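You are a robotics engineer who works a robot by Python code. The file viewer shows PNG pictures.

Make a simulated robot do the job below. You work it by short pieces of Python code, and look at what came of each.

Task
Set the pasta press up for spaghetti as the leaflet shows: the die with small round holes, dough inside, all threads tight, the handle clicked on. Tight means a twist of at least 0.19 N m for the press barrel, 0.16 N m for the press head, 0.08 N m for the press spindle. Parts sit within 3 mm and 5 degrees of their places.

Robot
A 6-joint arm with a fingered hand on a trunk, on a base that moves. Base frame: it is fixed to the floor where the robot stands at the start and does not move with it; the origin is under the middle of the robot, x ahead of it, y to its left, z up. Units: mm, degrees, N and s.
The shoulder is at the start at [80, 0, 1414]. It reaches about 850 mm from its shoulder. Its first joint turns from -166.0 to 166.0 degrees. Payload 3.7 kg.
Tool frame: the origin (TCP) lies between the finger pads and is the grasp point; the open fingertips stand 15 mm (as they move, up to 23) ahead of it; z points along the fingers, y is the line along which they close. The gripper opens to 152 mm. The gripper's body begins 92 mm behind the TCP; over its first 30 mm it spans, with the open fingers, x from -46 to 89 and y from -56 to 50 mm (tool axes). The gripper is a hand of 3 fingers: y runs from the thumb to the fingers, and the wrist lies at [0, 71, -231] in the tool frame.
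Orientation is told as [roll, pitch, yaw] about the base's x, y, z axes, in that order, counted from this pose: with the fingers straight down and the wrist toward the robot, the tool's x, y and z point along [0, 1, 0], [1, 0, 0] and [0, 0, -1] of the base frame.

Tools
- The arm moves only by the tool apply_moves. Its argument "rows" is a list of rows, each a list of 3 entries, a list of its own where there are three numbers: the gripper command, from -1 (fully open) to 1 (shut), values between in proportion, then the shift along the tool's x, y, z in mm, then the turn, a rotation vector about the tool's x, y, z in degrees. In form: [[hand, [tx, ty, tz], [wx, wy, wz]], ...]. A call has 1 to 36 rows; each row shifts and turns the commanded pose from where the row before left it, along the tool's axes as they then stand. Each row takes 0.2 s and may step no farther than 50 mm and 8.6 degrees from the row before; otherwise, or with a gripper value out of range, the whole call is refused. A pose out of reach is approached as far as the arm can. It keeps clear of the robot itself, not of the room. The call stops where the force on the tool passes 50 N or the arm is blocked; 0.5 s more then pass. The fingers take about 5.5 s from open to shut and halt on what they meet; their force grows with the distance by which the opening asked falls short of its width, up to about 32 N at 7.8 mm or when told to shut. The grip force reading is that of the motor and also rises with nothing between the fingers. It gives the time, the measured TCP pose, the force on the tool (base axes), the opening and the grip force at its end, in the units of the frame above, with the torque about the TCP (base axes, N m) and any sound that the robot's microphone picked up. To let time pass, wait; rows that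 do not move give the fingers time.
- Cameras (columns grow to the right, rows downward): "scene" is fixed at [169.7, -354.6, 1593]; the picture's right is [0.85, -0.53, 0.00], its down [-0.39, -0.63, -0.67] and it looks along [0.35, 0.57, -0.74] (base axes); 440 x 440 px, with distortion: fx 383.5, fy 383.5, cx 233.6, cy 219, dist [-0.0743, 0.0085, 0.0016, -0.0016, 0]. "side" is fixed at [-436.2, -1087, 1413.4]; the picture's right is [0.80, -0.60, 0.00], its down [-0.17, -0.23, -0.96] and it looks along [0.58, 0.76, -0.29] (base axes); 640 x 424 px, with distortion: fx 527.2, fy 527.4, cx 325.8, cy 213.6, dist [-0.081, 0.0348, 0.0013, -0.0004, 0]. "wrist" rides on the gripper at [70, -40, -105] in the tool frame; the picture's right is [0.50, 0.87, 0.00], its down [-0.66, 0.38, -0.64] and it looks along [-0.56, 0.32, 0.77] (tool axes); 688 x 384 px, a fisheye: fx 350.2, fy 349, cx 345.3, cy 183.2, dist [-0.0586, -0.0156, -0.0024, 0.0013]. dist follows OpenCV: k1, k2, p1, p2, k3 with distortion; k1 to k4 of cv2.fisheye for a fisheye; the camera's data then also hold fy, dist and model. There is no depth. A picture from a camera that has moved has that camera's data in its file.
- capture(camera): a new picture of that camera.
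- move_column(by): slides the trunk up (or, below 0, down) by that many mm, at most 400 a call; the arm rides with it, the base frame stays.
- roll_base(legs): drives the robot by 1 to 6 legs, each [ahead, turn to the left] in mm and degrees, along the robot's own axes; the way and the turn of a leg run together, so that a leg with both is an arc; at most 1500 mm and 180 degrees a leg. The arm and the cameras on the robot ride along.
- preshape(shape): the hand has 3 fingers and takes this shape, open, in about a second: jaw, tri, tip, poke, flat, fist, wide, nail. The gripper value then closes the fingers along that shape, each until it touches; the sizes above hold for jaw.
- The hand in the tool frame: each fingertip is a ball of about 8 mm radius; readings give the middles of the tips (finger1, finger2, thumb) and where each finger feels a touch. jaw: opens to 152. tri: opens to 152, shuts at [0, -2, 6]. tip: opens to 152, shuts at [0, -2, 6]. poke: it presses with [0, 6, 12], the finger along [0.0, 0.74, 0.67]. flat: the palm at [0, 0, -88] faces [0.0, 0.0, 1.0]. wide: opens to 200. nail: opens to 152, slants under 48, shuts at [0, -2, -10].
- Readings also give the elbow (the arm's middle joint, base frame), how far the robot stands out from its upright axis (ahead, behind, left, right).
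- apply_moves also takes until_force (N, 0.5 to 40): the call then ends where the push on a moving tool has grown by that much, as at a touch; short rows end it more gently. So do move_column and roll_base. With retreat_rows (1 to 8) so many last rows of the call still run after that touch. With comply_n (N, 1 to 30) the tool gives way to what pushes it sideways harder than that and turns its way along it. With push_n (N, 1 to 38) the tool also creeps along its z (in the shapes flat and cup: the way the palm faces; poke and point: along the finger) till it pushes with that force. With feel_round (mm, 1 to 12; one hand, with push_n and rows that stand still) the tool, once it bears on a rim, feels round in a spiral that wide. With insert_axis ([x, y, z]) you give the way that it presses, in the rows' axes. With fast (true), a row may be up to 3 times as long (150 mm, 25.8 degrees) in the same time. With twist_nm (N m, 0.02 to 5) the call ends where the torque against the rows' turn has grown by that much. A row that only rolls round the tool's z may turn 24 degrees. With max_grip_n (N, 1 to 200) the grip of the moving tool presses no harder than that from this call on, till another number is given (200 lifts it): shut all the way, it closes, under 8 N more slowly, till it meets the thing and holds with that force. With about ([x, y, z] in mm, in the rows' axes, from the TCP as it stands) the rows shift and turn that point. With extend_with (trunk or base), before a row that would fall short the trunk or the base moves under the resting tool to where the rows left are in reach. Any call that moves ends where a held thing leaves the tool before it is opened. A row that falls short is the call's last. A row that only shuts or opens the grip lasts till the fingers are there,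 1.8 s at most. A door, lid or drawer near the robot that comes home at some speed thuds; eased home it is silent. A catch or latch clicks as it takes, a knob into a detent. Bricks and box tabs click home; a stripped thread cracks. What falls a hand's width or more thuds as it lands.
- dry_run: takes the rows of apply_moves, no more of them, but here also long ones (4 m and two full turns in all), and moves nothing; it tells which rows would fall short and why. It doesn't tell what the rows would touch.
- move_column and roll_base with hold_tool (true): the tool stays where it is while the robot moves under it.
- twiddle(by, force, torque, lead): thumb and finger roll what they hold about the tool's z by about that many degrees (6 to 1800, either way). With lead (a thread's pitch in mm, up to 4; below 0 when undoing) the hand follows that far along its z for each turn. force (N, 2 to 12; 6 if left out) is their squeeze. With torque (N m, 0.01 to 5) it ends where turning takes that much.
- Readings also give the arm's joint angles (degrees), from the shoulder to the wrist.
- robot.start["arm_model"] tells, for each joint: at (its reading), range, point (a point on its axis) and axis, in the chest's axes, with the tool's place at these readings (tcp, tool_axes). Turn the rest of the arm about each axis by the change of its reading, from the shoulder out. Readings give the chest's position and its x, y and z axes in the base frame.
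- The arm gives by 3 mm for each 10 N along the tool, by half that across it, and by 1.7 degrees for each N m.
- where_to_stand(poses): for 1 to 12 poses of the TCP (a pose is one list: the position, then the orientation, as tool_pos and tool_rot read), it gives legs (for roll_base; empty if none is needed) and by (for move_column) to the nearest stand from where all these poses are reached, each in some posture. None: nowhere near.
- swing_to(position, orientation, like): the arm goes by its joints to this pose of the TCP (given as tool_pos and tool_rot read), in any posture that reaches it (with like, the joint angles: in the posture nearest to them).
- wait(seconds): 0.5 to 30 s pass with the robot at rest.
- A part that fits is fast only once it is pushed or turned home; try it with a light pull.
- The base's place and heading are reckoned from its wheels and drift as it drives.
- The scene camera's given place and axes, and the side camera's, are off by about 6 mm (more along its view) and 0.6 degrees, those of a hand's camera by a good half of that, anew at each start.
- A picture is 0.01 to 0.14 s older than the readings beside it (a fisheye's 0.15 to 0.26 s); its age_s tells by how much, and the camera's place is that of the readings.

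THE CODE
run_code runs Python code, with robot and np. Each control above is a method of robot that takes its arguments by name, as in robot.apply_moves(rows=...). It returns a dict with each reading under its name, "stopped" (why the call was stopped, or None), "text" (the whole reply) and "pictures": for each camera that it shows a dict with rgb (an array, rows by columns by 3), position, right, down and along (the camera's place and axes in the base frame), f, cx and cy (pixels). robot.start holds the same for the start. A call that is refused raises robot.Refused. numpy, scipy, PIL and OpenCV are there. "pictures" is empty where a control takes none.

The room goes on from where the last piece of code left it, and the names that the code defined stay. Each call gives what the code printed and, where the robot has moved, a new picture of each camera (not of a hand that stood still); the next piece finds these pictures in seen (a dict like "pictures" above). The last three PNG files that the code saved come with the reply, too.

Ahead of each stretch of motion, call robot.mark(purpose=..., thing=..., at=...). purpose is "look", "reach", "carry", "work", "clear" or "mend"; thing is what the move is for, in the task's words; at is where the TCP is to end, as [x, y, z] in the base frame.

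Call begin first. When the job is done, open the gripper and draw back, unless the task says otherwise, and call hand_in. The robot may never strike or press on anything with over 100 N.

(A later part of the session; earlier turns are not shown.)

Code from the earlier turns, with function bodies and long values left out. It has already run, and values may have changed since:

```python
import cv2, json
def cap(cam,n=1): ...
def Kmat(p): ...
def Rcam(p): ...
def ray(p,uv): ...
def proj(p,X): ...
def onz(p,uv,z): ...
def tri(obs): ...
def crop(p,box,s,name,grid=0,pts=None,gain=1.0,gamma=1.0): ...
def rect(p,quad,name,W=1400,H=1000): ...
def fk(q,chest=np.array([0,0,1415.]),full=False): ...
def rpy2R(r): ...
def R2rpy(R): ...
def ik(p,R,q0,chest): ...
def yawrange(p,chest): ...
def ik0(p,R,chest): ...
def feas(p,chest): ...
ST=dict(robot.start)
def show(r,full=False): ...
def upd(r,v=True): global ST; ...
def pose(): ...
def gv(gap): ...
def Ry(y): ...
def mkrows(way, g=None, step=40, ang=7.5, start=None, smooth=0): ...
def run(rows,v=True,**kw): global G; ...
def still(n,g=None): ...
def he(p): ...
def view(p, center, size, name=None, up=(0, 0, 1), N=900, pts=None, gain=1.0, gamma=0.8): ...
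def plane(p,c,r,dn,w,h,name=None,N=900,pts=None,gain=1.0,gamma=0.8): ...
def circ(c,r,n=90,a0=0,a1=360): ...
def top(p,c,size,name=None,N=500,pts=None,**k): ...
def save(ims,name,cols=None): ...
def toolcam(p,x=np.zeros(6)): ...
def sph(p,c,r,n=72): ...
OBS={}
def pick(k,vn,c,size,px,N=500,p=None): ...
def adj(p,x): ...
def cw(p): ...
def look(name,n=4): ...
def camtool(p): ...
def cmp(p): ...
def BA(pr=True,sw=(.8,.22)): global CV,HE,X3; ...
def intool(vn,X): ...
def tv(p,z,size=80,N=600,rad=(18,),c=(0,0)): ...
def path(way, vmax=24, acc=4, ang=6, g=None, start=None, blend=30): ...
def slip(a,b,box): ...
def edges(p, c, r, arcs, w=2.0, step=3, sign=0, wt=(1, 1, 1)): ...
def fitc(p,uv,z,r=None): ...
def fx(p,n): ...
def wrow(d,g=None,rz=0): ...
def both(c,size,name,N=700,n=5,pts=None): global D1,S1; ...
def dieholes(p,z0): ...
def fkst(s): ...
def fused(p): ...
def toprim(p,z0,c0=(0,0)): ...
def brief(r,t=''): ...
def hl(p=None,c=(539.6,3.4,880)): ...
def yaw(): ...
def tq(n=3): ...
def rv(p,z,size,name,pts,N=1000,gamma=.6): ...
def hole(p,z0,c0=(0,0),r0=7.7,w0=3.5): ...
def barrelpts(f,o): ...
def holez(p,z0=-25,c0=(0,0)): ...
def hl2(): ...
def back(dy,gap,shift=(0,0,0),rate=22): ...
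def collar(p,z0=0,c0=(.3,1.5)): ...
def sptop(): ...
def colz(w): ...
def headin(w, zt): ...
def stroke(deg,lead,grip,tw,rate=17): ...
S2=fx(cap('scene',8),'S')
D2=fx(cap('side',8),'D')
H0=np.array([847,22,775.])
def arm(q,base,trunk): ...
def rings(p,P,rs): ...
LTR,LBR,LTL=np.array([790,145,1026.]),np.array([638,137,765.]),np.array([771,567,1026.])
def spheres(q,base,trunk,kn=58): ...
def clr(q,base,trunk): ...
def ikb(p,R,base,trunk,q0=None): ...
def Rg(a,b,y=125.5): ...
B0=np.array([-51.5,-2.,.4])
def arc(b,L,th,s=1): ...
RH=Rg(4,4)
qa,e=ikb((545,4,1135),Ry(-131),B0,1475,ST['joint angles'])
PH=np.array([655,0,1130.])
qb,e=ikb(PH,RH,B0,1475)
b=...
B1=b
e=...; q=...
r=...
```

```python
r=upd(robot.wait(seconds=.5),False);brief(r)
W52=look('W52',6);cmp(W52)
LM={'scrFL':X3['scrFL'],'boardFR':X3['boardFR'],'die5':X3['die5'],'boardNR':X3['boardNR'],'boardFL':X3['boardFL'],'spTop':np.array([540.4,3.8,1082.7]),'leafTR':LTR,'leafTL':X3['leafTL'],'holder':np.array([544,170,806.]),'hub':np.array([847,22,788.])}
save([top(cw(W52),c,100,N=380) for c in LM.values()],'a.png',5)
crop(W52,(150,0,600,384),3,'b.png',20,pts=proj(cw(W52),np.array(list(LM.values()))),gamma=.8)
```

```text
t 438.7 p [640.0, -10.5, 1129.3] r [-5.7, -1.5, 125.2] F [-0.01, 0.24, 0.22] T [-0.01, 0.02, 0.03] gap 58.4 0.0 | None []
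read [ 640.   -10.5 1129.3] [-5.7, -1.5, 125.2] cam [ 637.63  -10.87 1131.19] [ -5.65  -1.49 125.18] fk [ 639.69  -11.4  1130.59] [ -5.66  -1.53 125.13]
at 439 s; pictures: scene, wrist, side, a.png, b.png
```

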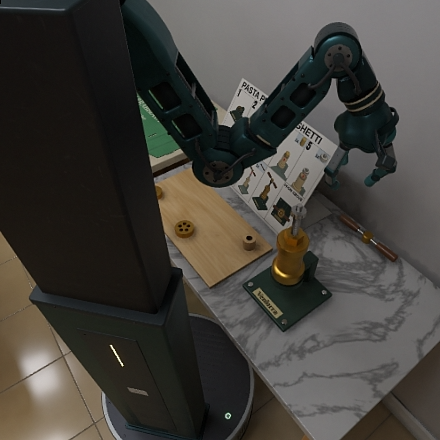

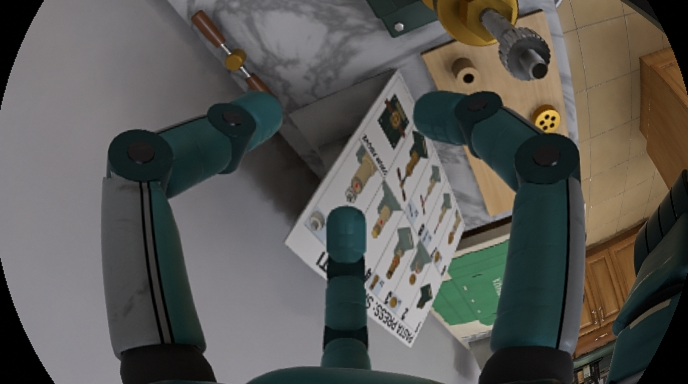

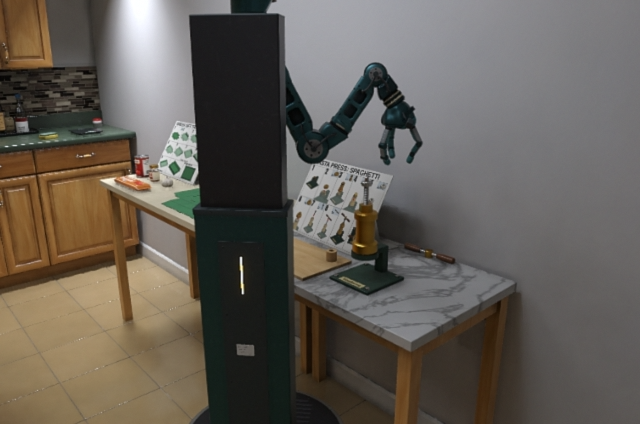

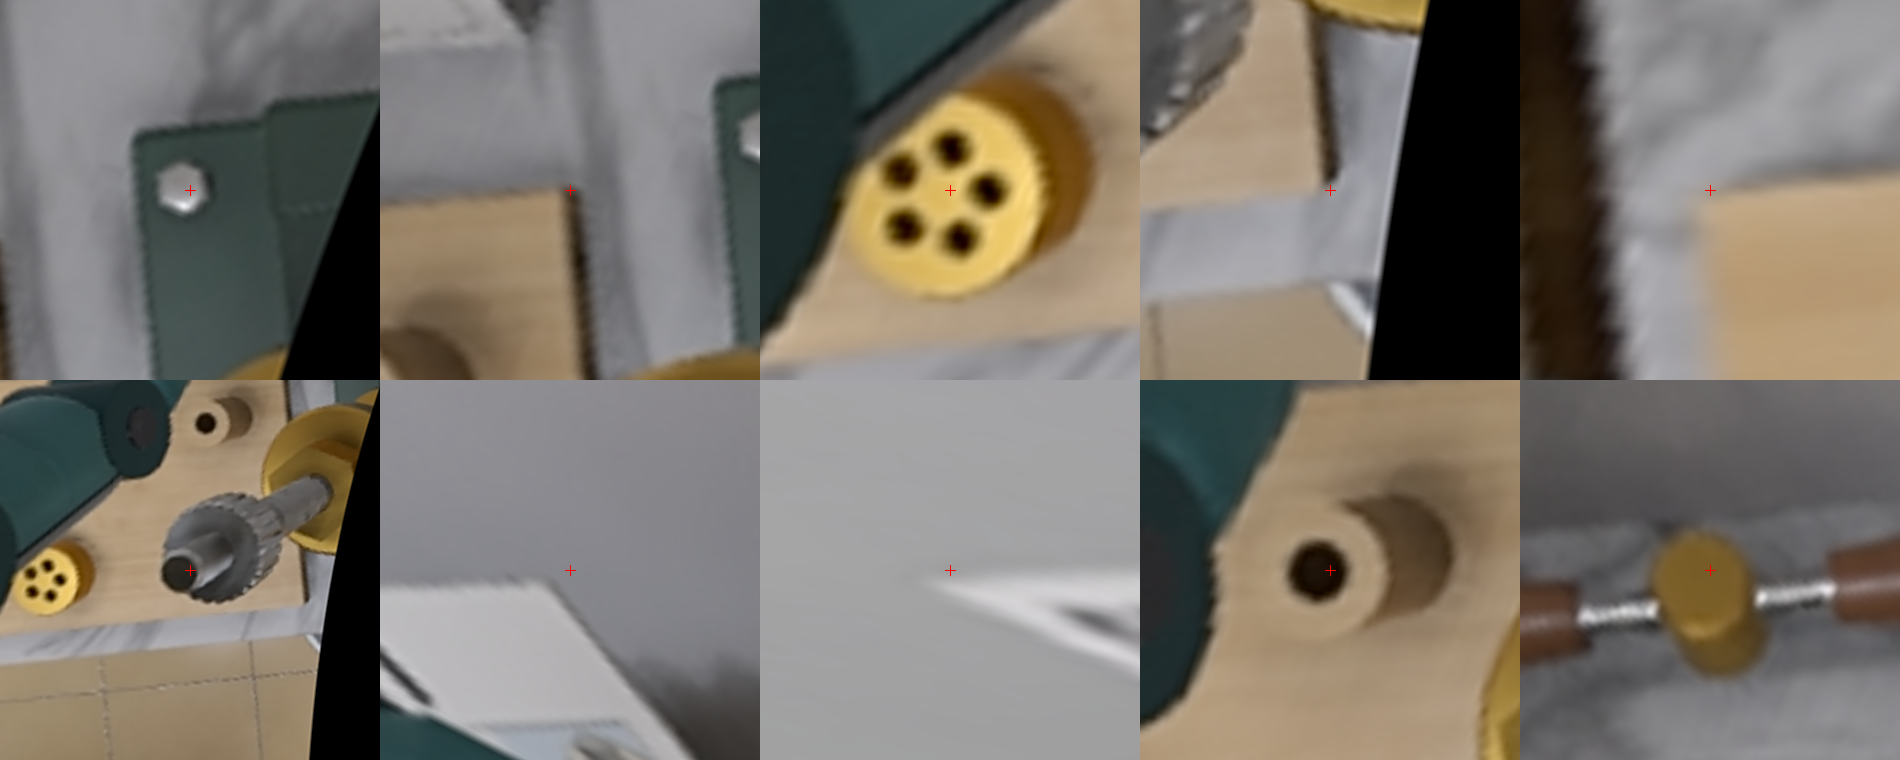

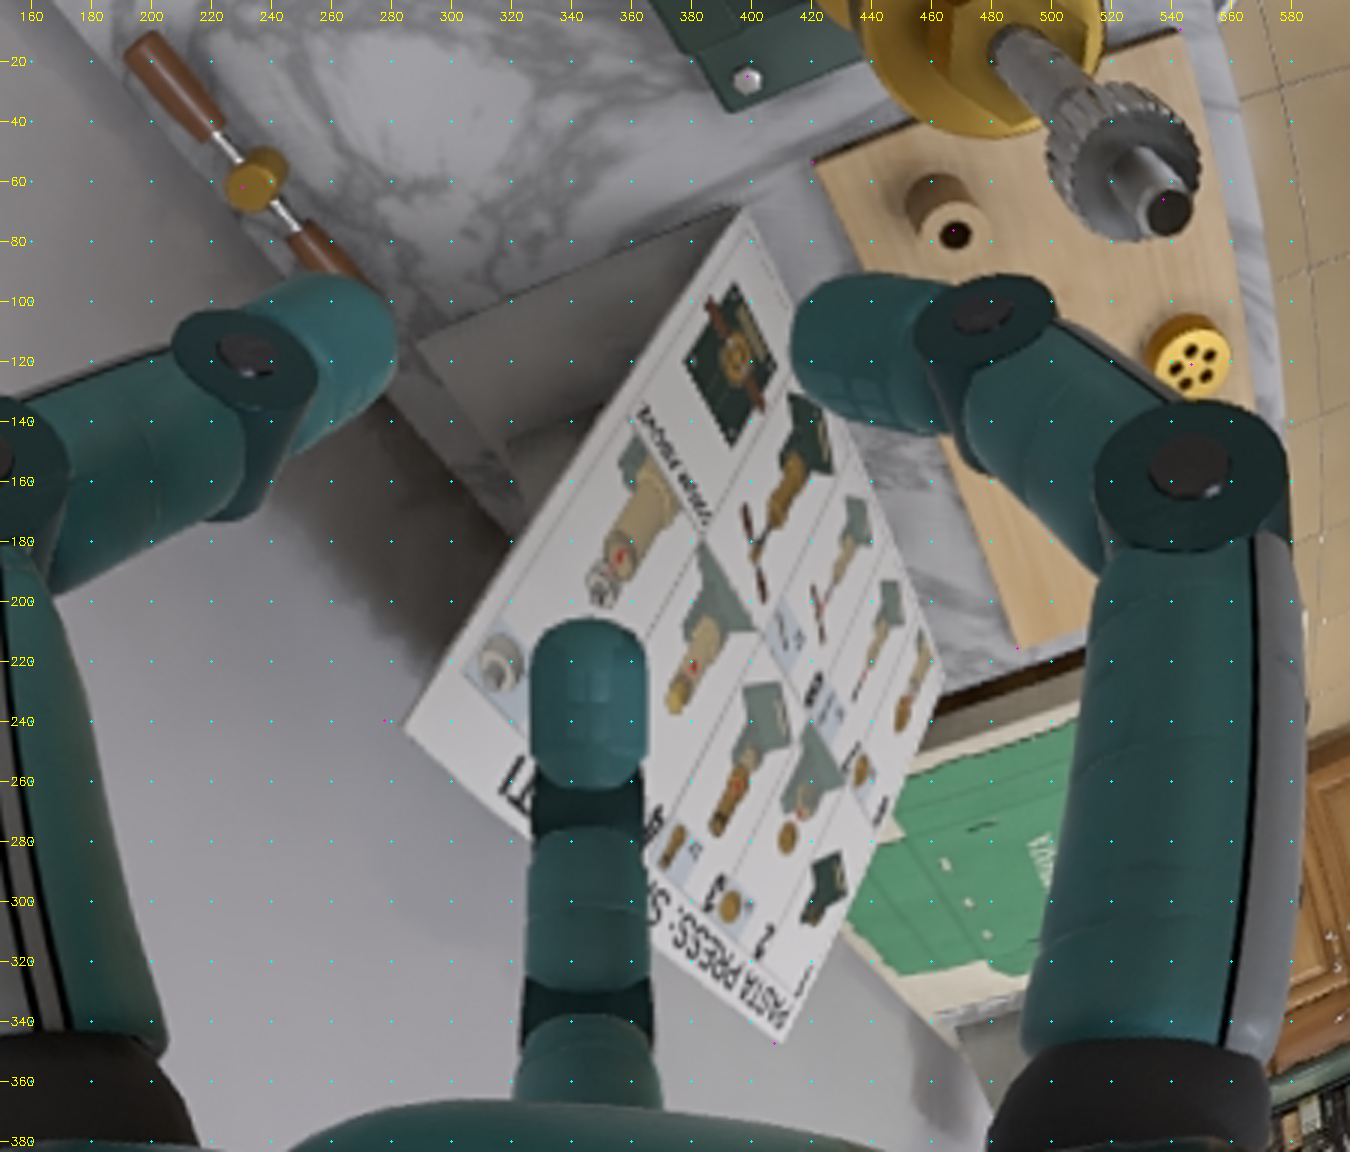

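```python
for k,px in {'scrFL':(182,189),'boardFR':(183,189),'die5':(181.4,195),'boardNR':(183,191),'boardFL':(180,203)}.items(): pick(k,'W52',LM[k],100,px,380,p=cw(W52))
pick('hub','W52',LM['hub'],100,(181,200),380,p=cw(W52))
OBS[('leafTR','W52')]=np.array([284,243.]);OBS[('leafTL','W52')]=np.array([410.3,347.3])
def vpick(p,c,size,N,px):
    c=np.array(c,float);d=c-p['position'];d/=np.linalg.norm(d);r=np.cross(d,[0,0,1]);r/=np.linalg.norm(r);dn=np.cross(d,r);return proj(p,c+(r*(px[0]-N/2)+dn*(px[1]-N/2))*size/N)
OBS[('hub','S')]=vpick(S2,H0,260,800,(405,379));OBS[('hub','D')]=vpick(D2,H0,260,800,(402,373))
X3keep,HEkeep,CVkeep=dict(X3),HE.copy(),dict(CV)
BA(False)
for k in('hub','leafTR','leafTL','hL','hR','scrFL','die5'): print(k,X3[k])
print(CV['W52']['position']-cw(W52)['position'])
HUB=X3['hub'].copy();HE=HEkeep
B1=np.array([253,135.5,47.7]);q=ST['joint angles']
for p,tr in[((750,10,1100),1475),((828,20,1045),1475),((828,20,890),1320),((843,23,840),1320),((847,23,780),1320)]:
    q,e=ikb(p,RH,B1,tr,q);print(p,tr,q.round(0),round(e,1),clr(q,B1,tr))
rows=path([((750,10,1105),RH),((826,20,1045),RH)],vmax=26,acc=6,blend=25)
print(robot.dry_run(rows=rows)['text'])
r=run(rows,False);brief(r)
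r=upd(robot.move_column(by=-155,until_force=6),False);print(r['text'])
W53=look('W53',5);cmp(W53)
top(cw(W53),HUB,120,'a.png',N=960,pts=np.r_[circ(HUB,13),circ(HUB-[0,0,24],13)])
both((760,40,950),520,'c.png',N=800)
```

```text
cost 62.63175166051838 HE [-0.87  0.7   0.21 -0.06  0.21 -0.42]
hub [846.66  22.33 785.49]
leafTR [ 787.8   149.99 1026.36]
leafTL [ 768.59  567.89 1026.33]
hL [836.4  121.67 774.81]
hR [857.31 -73.59 774.79]
scrFL [611.32  76.39 777.  ]
die5 [418.32 309.41 789.94]
[ 0.06 -0.82  0.2 ]
(750, 10, 1100) 1475 [  68.   28.    0.  102.  -17.  -94. -151.] 0.0 [ 94. 119. 112.]
(828, 20, 1045) 1475 [  64.   36.    0.   75.  -20.  -77. -141.] 0.0 [110. 100.  34.]
(828, 20, 890) 1320 [  64.   36.    0.   75.  -20.  -77. -141.] 0.0 [45. 72. 34.]
(843, 23, 840) 1320 [  63.   37.    0.   61.  -22.  -66. -136.] 0.0 [48. 40. 18.]
(847, 23, 780) 1320 [  63.   40.    0.   42.  -26.  -51. -128.] 0.0 [47. 26. 14.]
every row is in reach
fingertips at the last pose, as now bent (base frame): [[788.0, 16.0, 1037.0], [841.0, 54.0, 1043.0], [847.0, -11.0, 1039.0]]
 t 441.7 p [824.8, 21.3, 1046.3] r [-5.5, -1.6, 125.7] F [0.0, -0.4, -0.7] T [-0.02, -0.01, 0.01] gap 58.4 0.0 | None []
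clock: 451.9
tool_pos: [826.9, 20.3, 892.7]
tool_rot: [-5.6, -1.6, 125.7]
ft_force: [0.6, -0.2, 0.0]
ft_torque: [0.03, -0.02, -0.01]
finger_gap: 58.4
finger_force: 0.1
shape: tip
fingertips: [[33.2, 19.3, 6.0], [-34.1, 19.1, 5.6], [0.1, -37.2, 5.6]]
joint angles: [64.0, 35.6, 0.0, 75.0, -19.6, -76.8, -141.1]
elbow: [525.2, 131.4, 1063.7]
trunk travel left (down, up): [-680.0, 160.0]
robot x, y, heading: [252.5, 135.5, 47.7]
stands out: [371.0, 268.0, 304.0, 581.0]
chest position: [251.6, 136.2, 1321.8]
chest axes: [[0.6722, 0.7403, 0.0], [-0.7403, 0.6722, 0.0002], [0.0001, -0.0001, 1.0]]
read [826.9  20.3 892.7] [-5.6, -1.6, 125.7] cam [825.21  20.   891.87] [ -5.47  -1.4  125.72] fk [827.6   19.47 890.78] [ -5.58  -1.44 125.62]
at 452 s; pictures: scene, wrist, side, a.png, c.png
```

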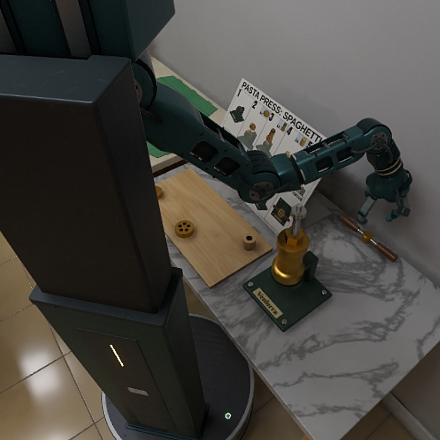

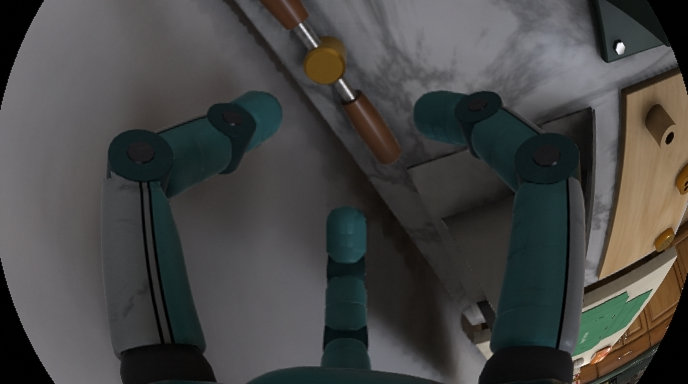

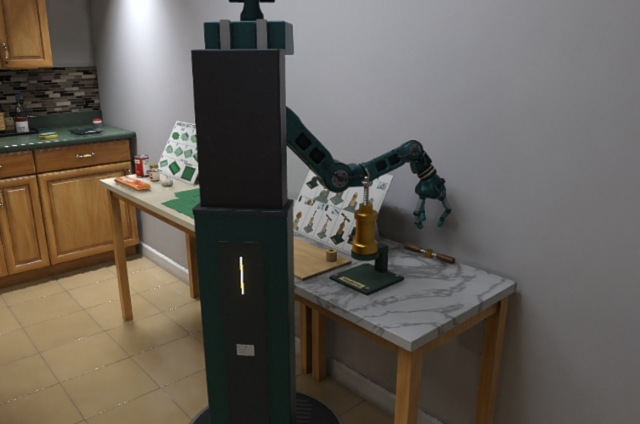

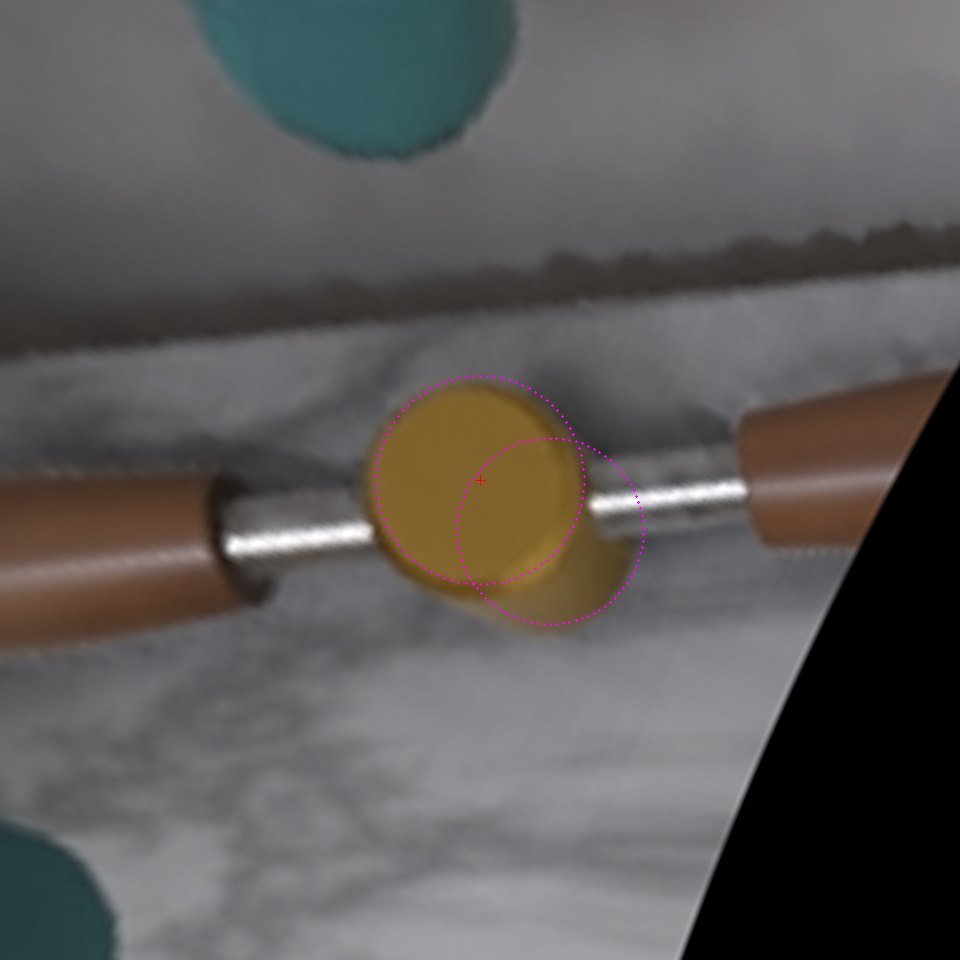

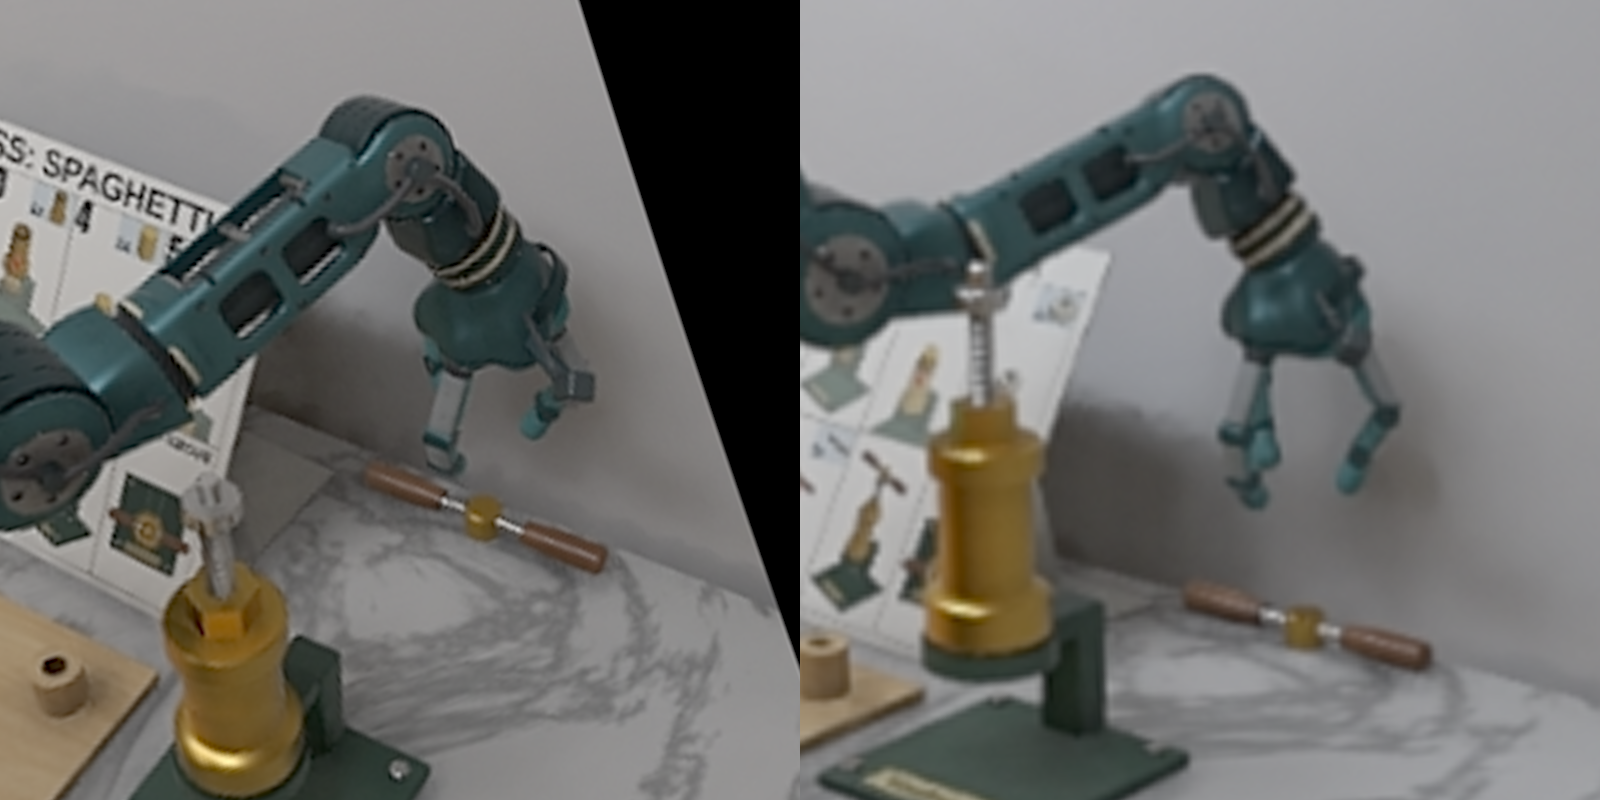

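```python
p0=pose()[0]
rows=path([(p0+[21,3,-62],None),(p0+[24.5,3.3,-86],None)],vmax=14,acc=5,blend=12,g=gv(50))
print(robot.dry_run(rows=rows+[wrow((0,0,-27))])['text'])
r=run(rows,False,until_force=5);print(r['text'])
W54=look('W54',5);cmp(W54)
top(cw(W54),HUB,120,'a.png',N=960,pts=np.r_[circ(HUB,13),circ(HUB-[0,0,22],13.8)])
both((800,60,920),400,'c.png',N=800)
```

```text
every row is in reach
fingertips at the last pose, as now bent (base frame): [[813.0, 20.0, 770.0], [867.0, 58.0, 776.0], [872.0, -7.0, 771.0]]
clock: 455.9
tool_pos: [851.7, 23.5, 805.0]
tool_rot: [-5.5, -1.6, 125.7]
ft_force: [-0.4, -0.6, 0.6]
ft_torque: [-0.01, 0.0, 0.05]
finger_gap: 49.3
finger_force: 0.1
shape: tip
fingertips: [[27.7, 15.7, 5.6], [-28.9, 16.5, 7.0], [-0.2, -33.1, 5.9]]
joint angles: [62.8, 40.3, 0.0, 46.8, -24.1, -55.5, -130.5]
elbow: [546.0, 131.7, 1082.7]
joints allow a turn about the tool's z of: [30.0, -30.0]
trunk travel left (down, up): [-680.0, 160.0]
robot x, y, heading: [252.5, 135.5, 47.7]
stands out: [388.0, 268.0, 304.0, 594.0]
chest position: [251.6, 136.2, 1321.8]
chest axes: [[0.6722, 0.7403, 0.0], [-0.7403, 0.6722, 0.0002], [0.0002, -0.0001, 1.0]]
read [851.7  23.5 805. ] [-5.5, -1.6, 125.7] cam [850.55  23.84 804.39] [ -5.5   -1.64 125.7 ] fk [851.55  23.83 802.54] [ -5.51  -1.6  125.68]
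at 456 s; pictures: scene, wrist, side, a.png, c.png
```

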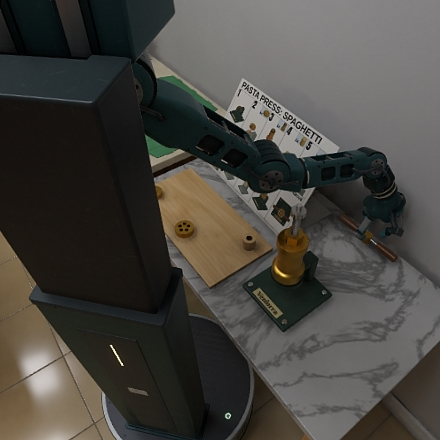

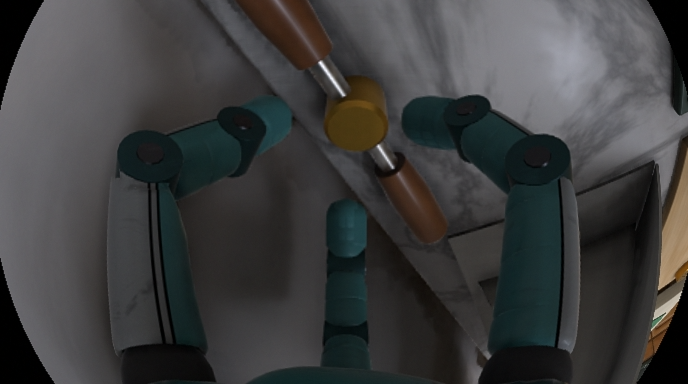

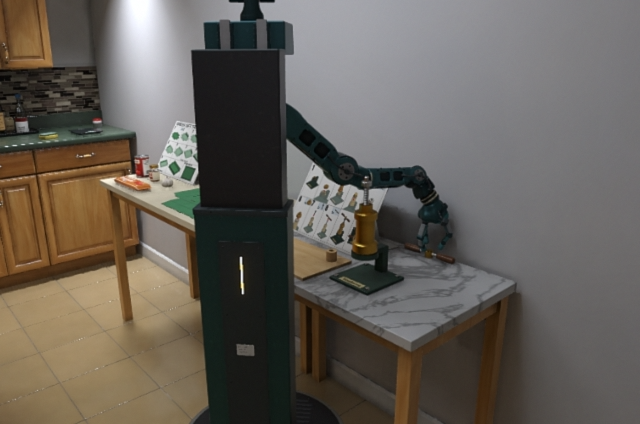

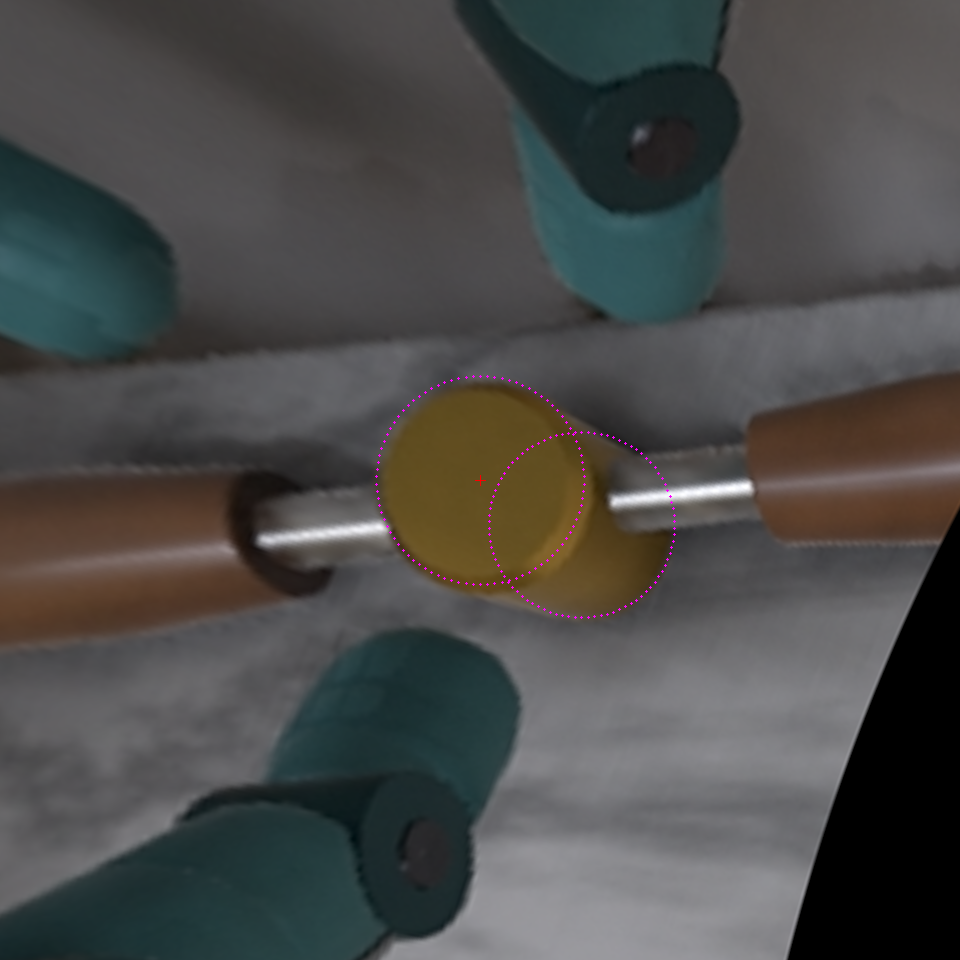

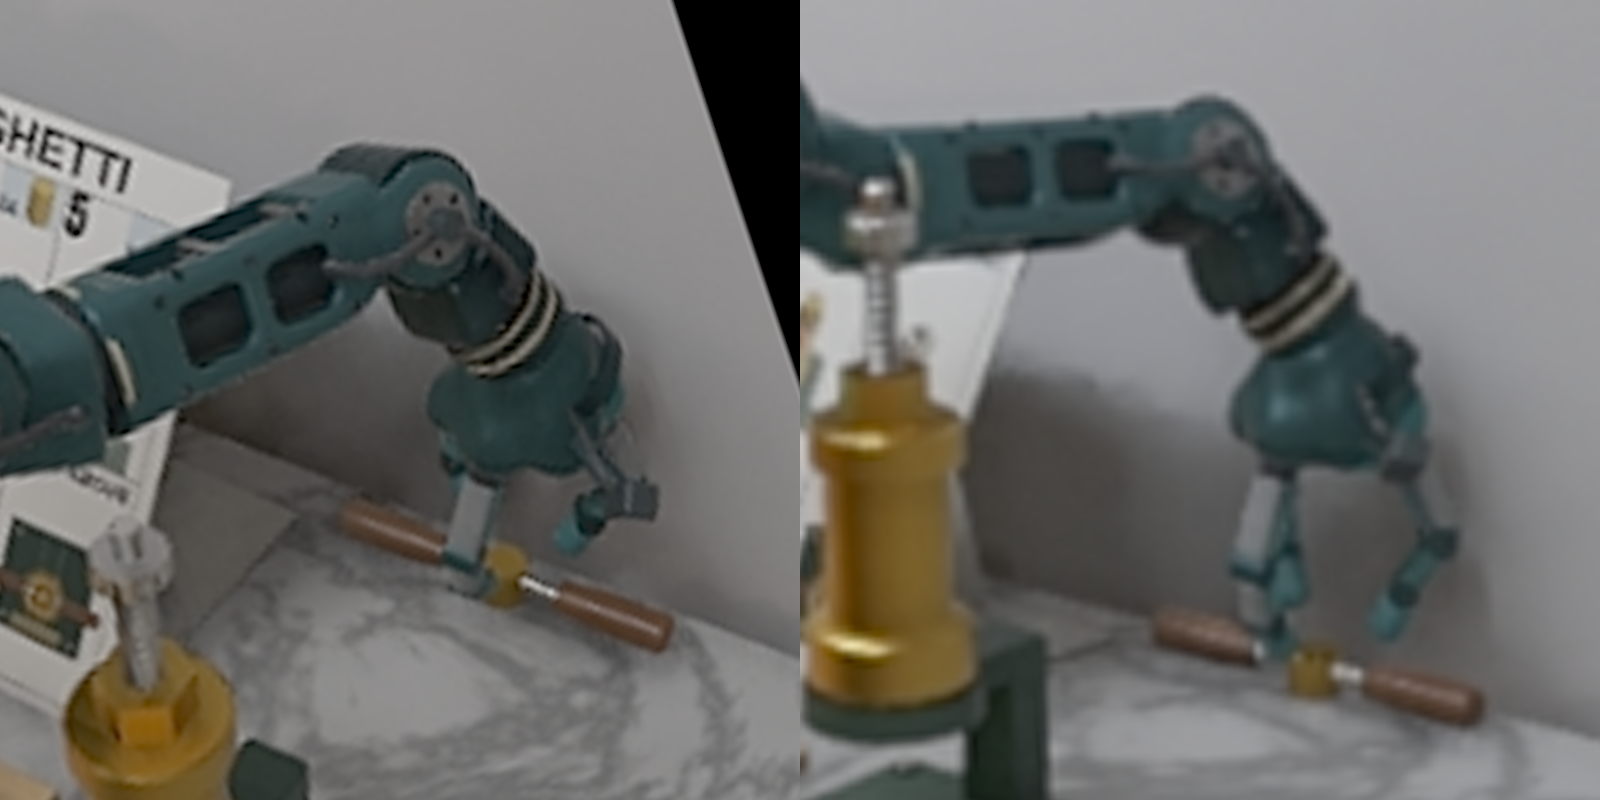

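```python
def ecc(pa,pb,c,size,N=400):
    A,B=[cv2.cvtColor(plane(p,c,(0,-1,0),(-1,0,0),size,size,None,N),cv2.COLOR_RGB2GRAY).astype(np.float32) for p in(pa,pb)]
    A,B=[cv2.GaussianBlur(x,(0,0),2)-cv2.GaussianBlur(x,(0,0),14) for x in(A,B)]
    cc,M=cv2.findTransformECC(A,B,np.eye(2,3,dtype=np.float32),cv2.MOTION_AFFINE,(3,200,1e-6));return round(cc,2),np.round(M[:,:2],3).ravel(),(M@[N/2,N/2,1]-N/2)*size/N
for z in(758,764,770):
    for c,s in[((745,45,z),70),((790,110,z),50)]:
        try: print(c,ecc(cw(W53),cw(W54),c,s))
        except Exception as e: print(c,'fail')
for z in(779,782,785.5,789):
    o=[]
    for p in(cw(W53),cw(W54)):
        c=onz(p,proj(p,HUB+[-.5,.5,0]),z);e=edges(p,c,13,[(-20,40),(120,170)],2);o.append(fitc(p,e,z))
    print(o)
save([top(cw(p),(846,50,775),200,N=700,gamma=.6) for p in(W52,W53,W54)],'a.png')
save([top(cw(p),(760,80,764),300,N=700,gamma=.6) for p in(W52,W53,W54)],'b.png')
print(cw(W53)['position'],cw(W54)['position'])
```

```text
(745, 45, 758) fail
(790, 110, 758) fail
(745, 45, 764) fail
(790, 110, 764) fail
(745, 45, 770) (0.16, array([ 1.71, -0.18, -0.14,  1.1 ], dtype=float32), array([13.52, -0.17]))
(790, 110, 770) fail
[(array([847.41,  25.97, 779.  ]), np.float64(13.776527585752891), 0.09961714240569464), (array([847.47,  25.87, 779.  ]), np.float64(14.044278661921433), 0.10633360713883455)]
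[(array([846.48,  24.86, 782.  ]), np.float64(13.634864094846986), 0.054345025204426634), (array([846.59,  23.81, 782.  ]), np.float64(13.705189972854217), 0.09054785196014947)]
[(array([845.43,  23.47, 785.5 ]), np.float64(13.425736369997354), 0.09991401465677363), (array([845.57,  21.46, 785.5 ]), np.float64(13.290724867024268), 0.12064453031718081)]
[(array([844.42,  22.06, 789.  ]), np.float64(13.193127736556331), 0.09042678696561879), (array([844.57,  19.15, 789.  ]), np.float64(12.875373680241413), 0.09060913036373108)]
[786.24 -60.73 989.29] [811.74 -57.23 901.59]
at 456 s; pictures: none, as the robot has not moved
```

```python
save([top(cw(p),(820,90,762),200,N=640,gamma=.6) for p in(W52,W53,W54)],'a.png')
```

```text
at 456 s; pictures: a.png
```

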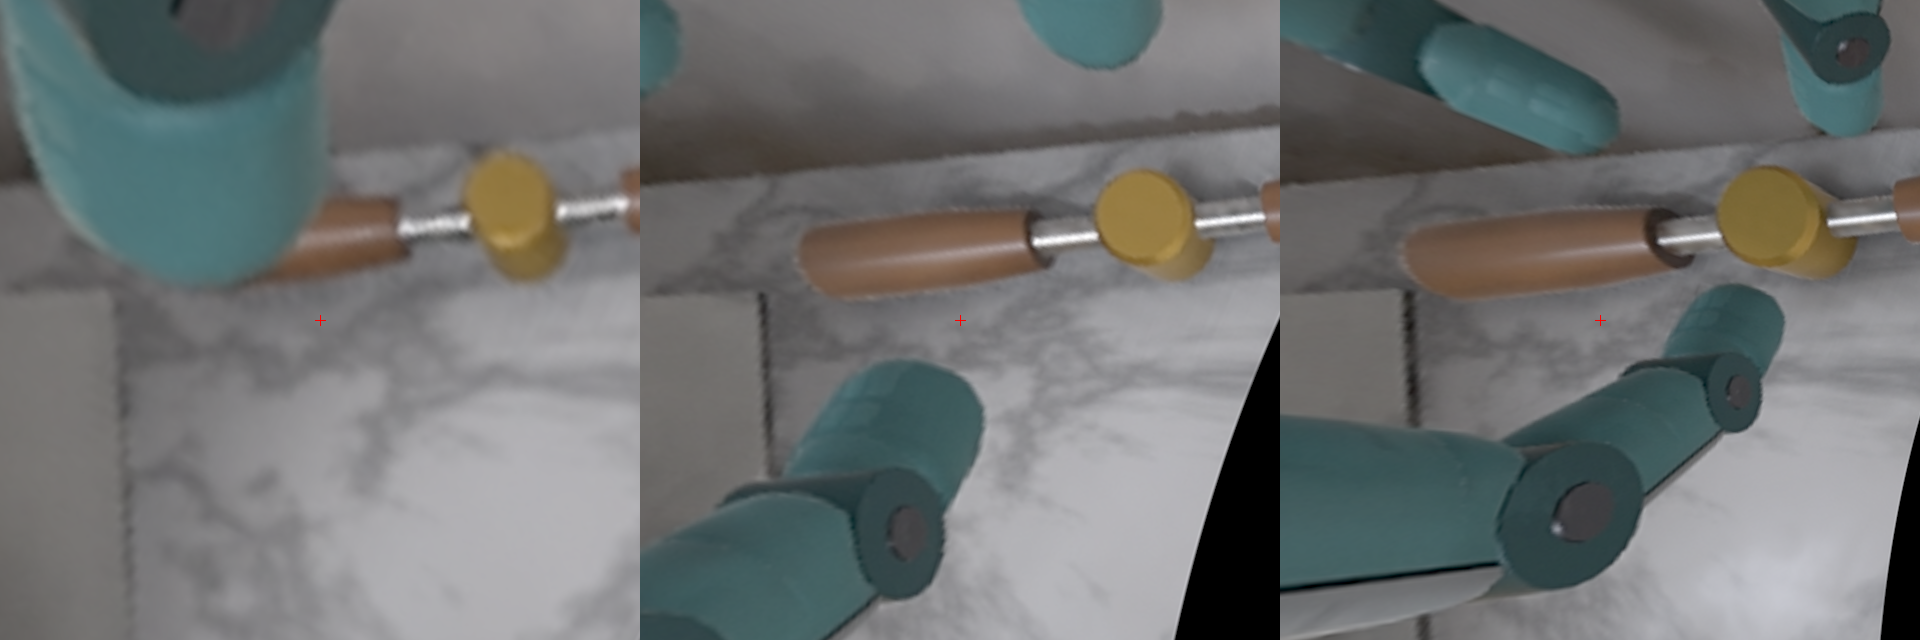

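```python
r=run([wrow((0,-.4,-5))]+[wrow((0,0,-5))]*2+[wrow((0,0,-3.2))]*3,False,until_force=3);brief(r)
W55=look('W55',3)
if r['stopped'] is None:
    r=run(still(8,1),max_grip_n=24)
    W56=look('W56',3);cmp(W56)
    c=np.array([846.3,23.5,784])
    save([top(cw(p),c,100,N=900,pts=np.r_[circ(c,13),circ(c-[0,0,22],13.8)],gamma=.6) for p in(W55,W56)],'a.png')
```

```text
t 457.5 p [850.2, 22.4, 780.3] r [-5.5, -1.6, 125.7] F [-0.3, 0.6, 0.6] T [-0.01, -0.01, 0.01] gap 49.3 0.0 | None []
{'stopped': None, 'clock': 460.8, 'tool_pos': [850.4, 22.7, 780.3], 'tool_rot': [-5.5, -1.5, 125.7], 'ft_force': [0.4, -0.2, 1.0], 'mean force': [0.09, 0.23, 0.01], 'ft_torque': [0.02, -0.01, -0.05], 'finger_gap': 21.2, 'finger_force': 16.8, 'fingertips': [[20.3, 10.9, 6.0], [-14.9, 8.9, 6.1], [-0.6, -15.9, 5.2]], 'touch': [[15.2, 8.6, 6.0], [-9.8, 8.4, 6.0], [1.5, -11.9, 4.6]], 'joint angles': [62.9, 42.2, 0.0, 37.7, -26.5, -48.9, -126.7], "joints allow a turn about the tool's z of": [20.0, -30.0], 'trunk travel left (down, up)': [-680.0, 160.0]}
read [850.4  22.7 780.3] [-5.5, -1.5, 125.7] cam [850.38  23.83 780.31] [ -5.52  -1.5  125.78] fk [851.11  22.85 778.76] [ -5.5   -1.53 125.69]
at 461 s; pictures: scene, wrist, side, a.png
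```

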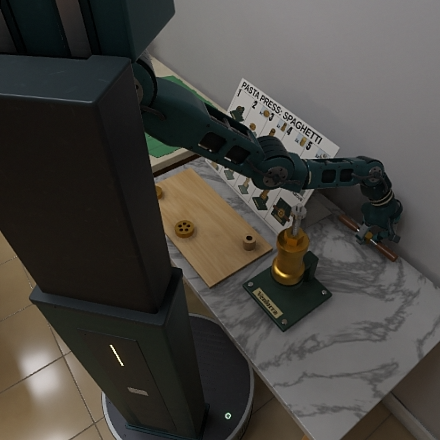

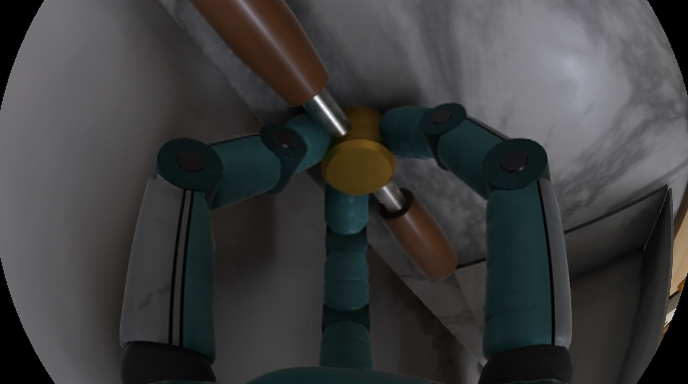

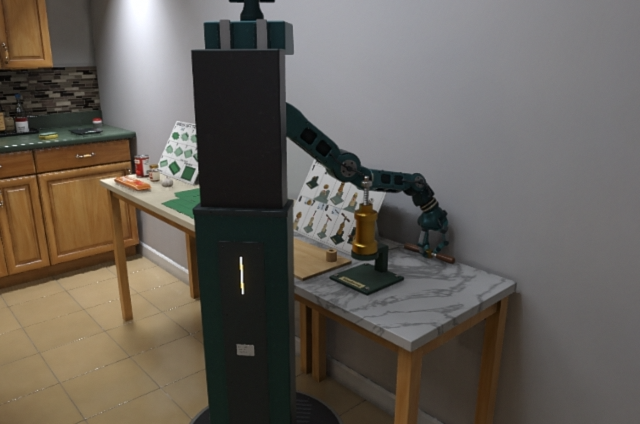

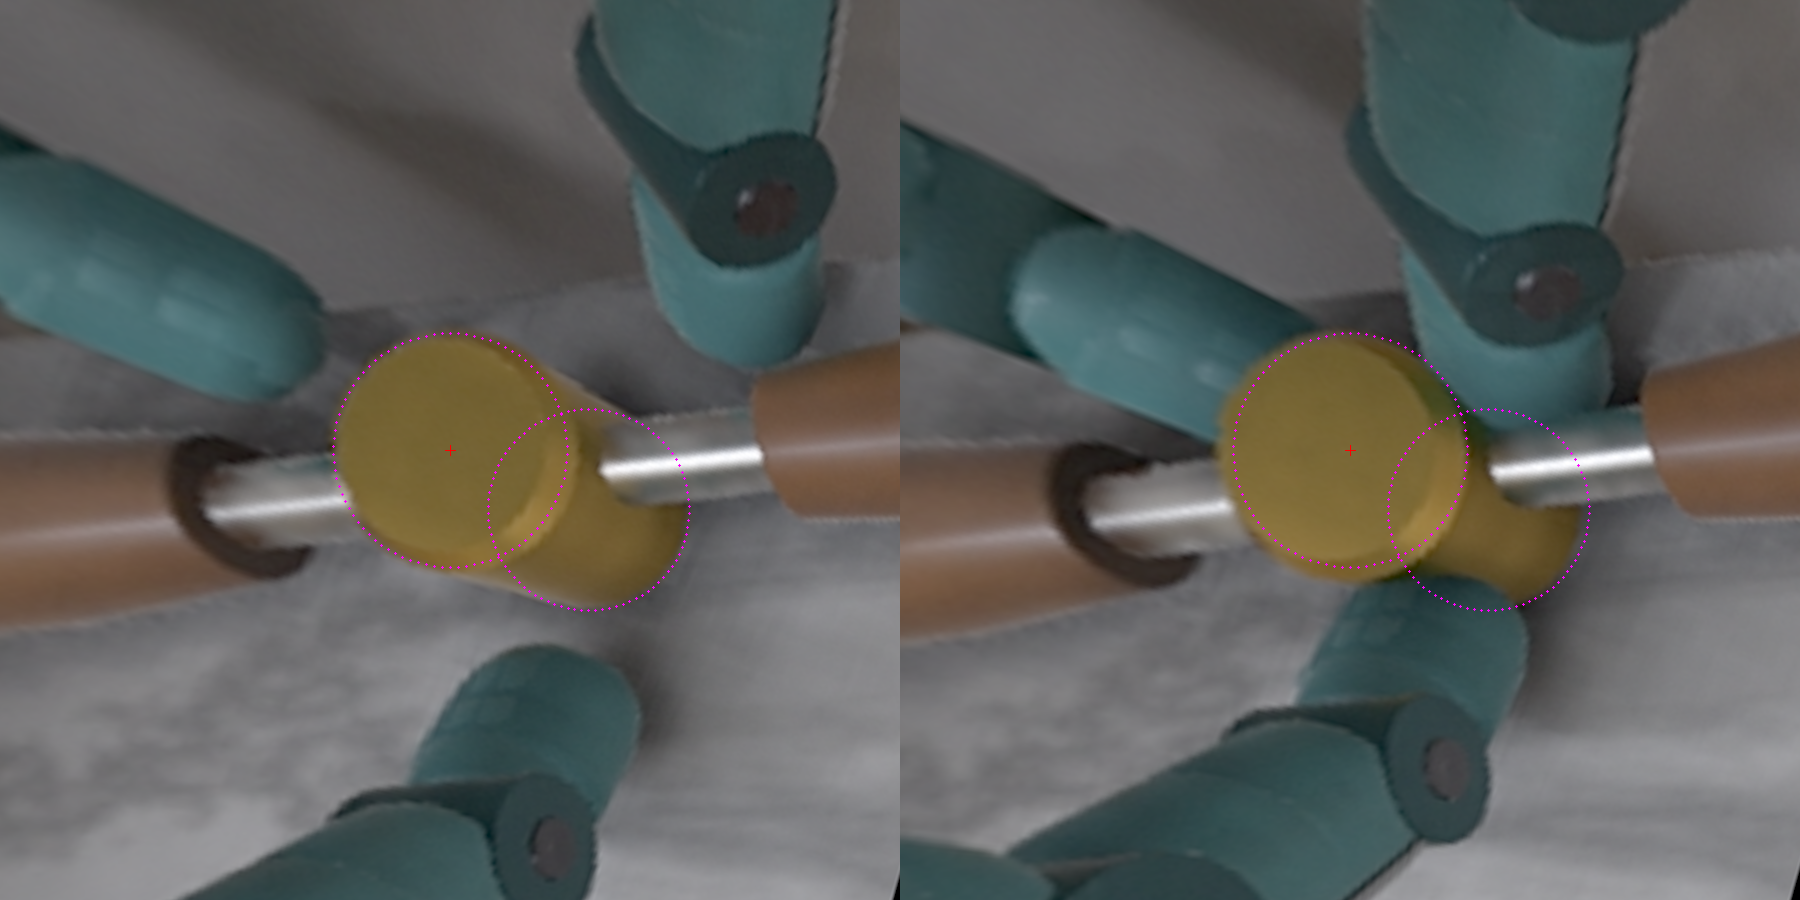

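```python
robot.mark(purpose='carry',thing='handle',at=[544,4,1086])
r=run([wrow((-.3*d,0,d)) for d in(2,3,4,3)]+still(2))
W57=look('W57',3);s=slip(W56,W57,(290,70,420,230));print(s)
if r['stopped'] is None and np.abs(s).max()<1.5:
    r=run(path([((842,21,835),None),((822,18,895),None)],vmax=18,acc=4,blend=12),False);brief(r)
    r=upd(robot.move_column(by=158),False);print(r['text'])
    W58=look('W58',3);print(slip(W57,W58,(290,70,420,230)))
    RHm=pose()[1]
    for tgt in[(544,4,1112)]:
        rows=path([((720,8,1118),None),(tgt,None)],vmax=24,acc=4,blend=25)
        print(robot.dry_run(rows=rows+[wrow((0,0,-30))])['text'])
        q=ST['joint angles']
        for p in[(720,8,1118),(620,5,1115),tgt,(544,4,1082)]:
            q,e=ikb(p,RHm,B1,1478,q);print(p,q.round(1),round(e,1),clr(q,B1,1478))
```

```text
{'stopped': None, 'clock': 462.5, 'tool_pos': [845.9, 25.2, 793.2], 'tool_rot': [-5.6, -1.5, 125.7], 'ft_force': [0.1, 0.1, -1.6], 'mean force': [0.17, -0.05, -1.74], 'ft_torque': [0.03, 0.0, 0.0], 'finger_gap': 21.6, 'finger_force': 23.7, 'fingertips': [[20.4, 11.9, 6.3], [-14.4, 7.8, 6.5], [-0.7, -14.6, 4.9]], 'touch': [[16.3, 8.6, 5.9], [-10.3, 7.8, 5.0], [2.8, -10.3, 4.8]], 'joint angles': [62.9, 39.4, 0.0, 46.1, -24.6, -53.9, -129.7], "joints allow a turn about the tool's z of": [30.0, -30.0], 'trunk travel left (down, up)': [-680.0, 160.0]}
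[ 1.47 -0.41]
 t 465.0 p [822.3, 13.7, 893.0] r [-5.5, -1.5, 125.6] F [0.2, 0.6, -1.2] T [0.02, -0.02, 0.04] gap 21.6 24.2 | None []
clock: 467.5
tool_pos: [824.1, 14.4, 1050.0]
tool_rot: [-5.5, -1.7, 125.6]
ft_force: [0.1, 0.0, -2.1]
ft_torque: [0.01, -0.02, 0.0]
finger_gap: 21.5
finger_force: 24.0
shape: tip
fingertips: [[20.3, 10.6, 5.8], [-14.4, 7.8, 6.5], [-0.9, -15.7, 4.4]]
touch: [[16.1, 9.8, 6.6], [-9.0, 8.0, 5.4], [2.2, -10.8, 4.7]]
joint angles: [64.6, 35.4, 0.0, 75.9, -19.1, -77.4, -142.0]
elbow: [521.6, 131.6, 1218.8]
trunk travel left (down, up): [-838.0, 2.0]
robot x, y, heading: [252.5, 135.5, 47.7]
stands out: [352.0, 268.0, 304.0, 569.0]
chest position: [253.6, 134.9, 1478.6]
chest axes: [[0.6722, 0.7403, -0.0002], [-0.7403, 0.6722, 0.0004], [0.0004, -0.0002, 1.0]]
[ 0.24 -0.58]
every row is in reach
fingertips at the last pose, as now bent (base frame): [[521.0, 3.0, 1076.0], [550.0, 20.0, 1079.0], [553.0, -8.0, 1078.0]]
(720, 8, 1118) [  70.1   25.8    0.   110.2  -15.7  -99.7 -153.7] 0.0 [ 95. 140. 142.]
(620, 5, 1115) [  78.    14.     0.   130.1  -11.2 -106.4 -160.6] 0.0 [ 30. 200. 242.]
(544, 4, 1112) [  87.5    5.4    0.   142.2   -5.2 -109.1 -166.7] 0.0 [ 16. 256. 318.]
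(544, 4, 1082) [  87.5    0.9    0.   138.7   -5.  -101.1 -166. ] 0.0 [  6. 242. 318.]
at 468 s; pictures: scene, wrist, side
```

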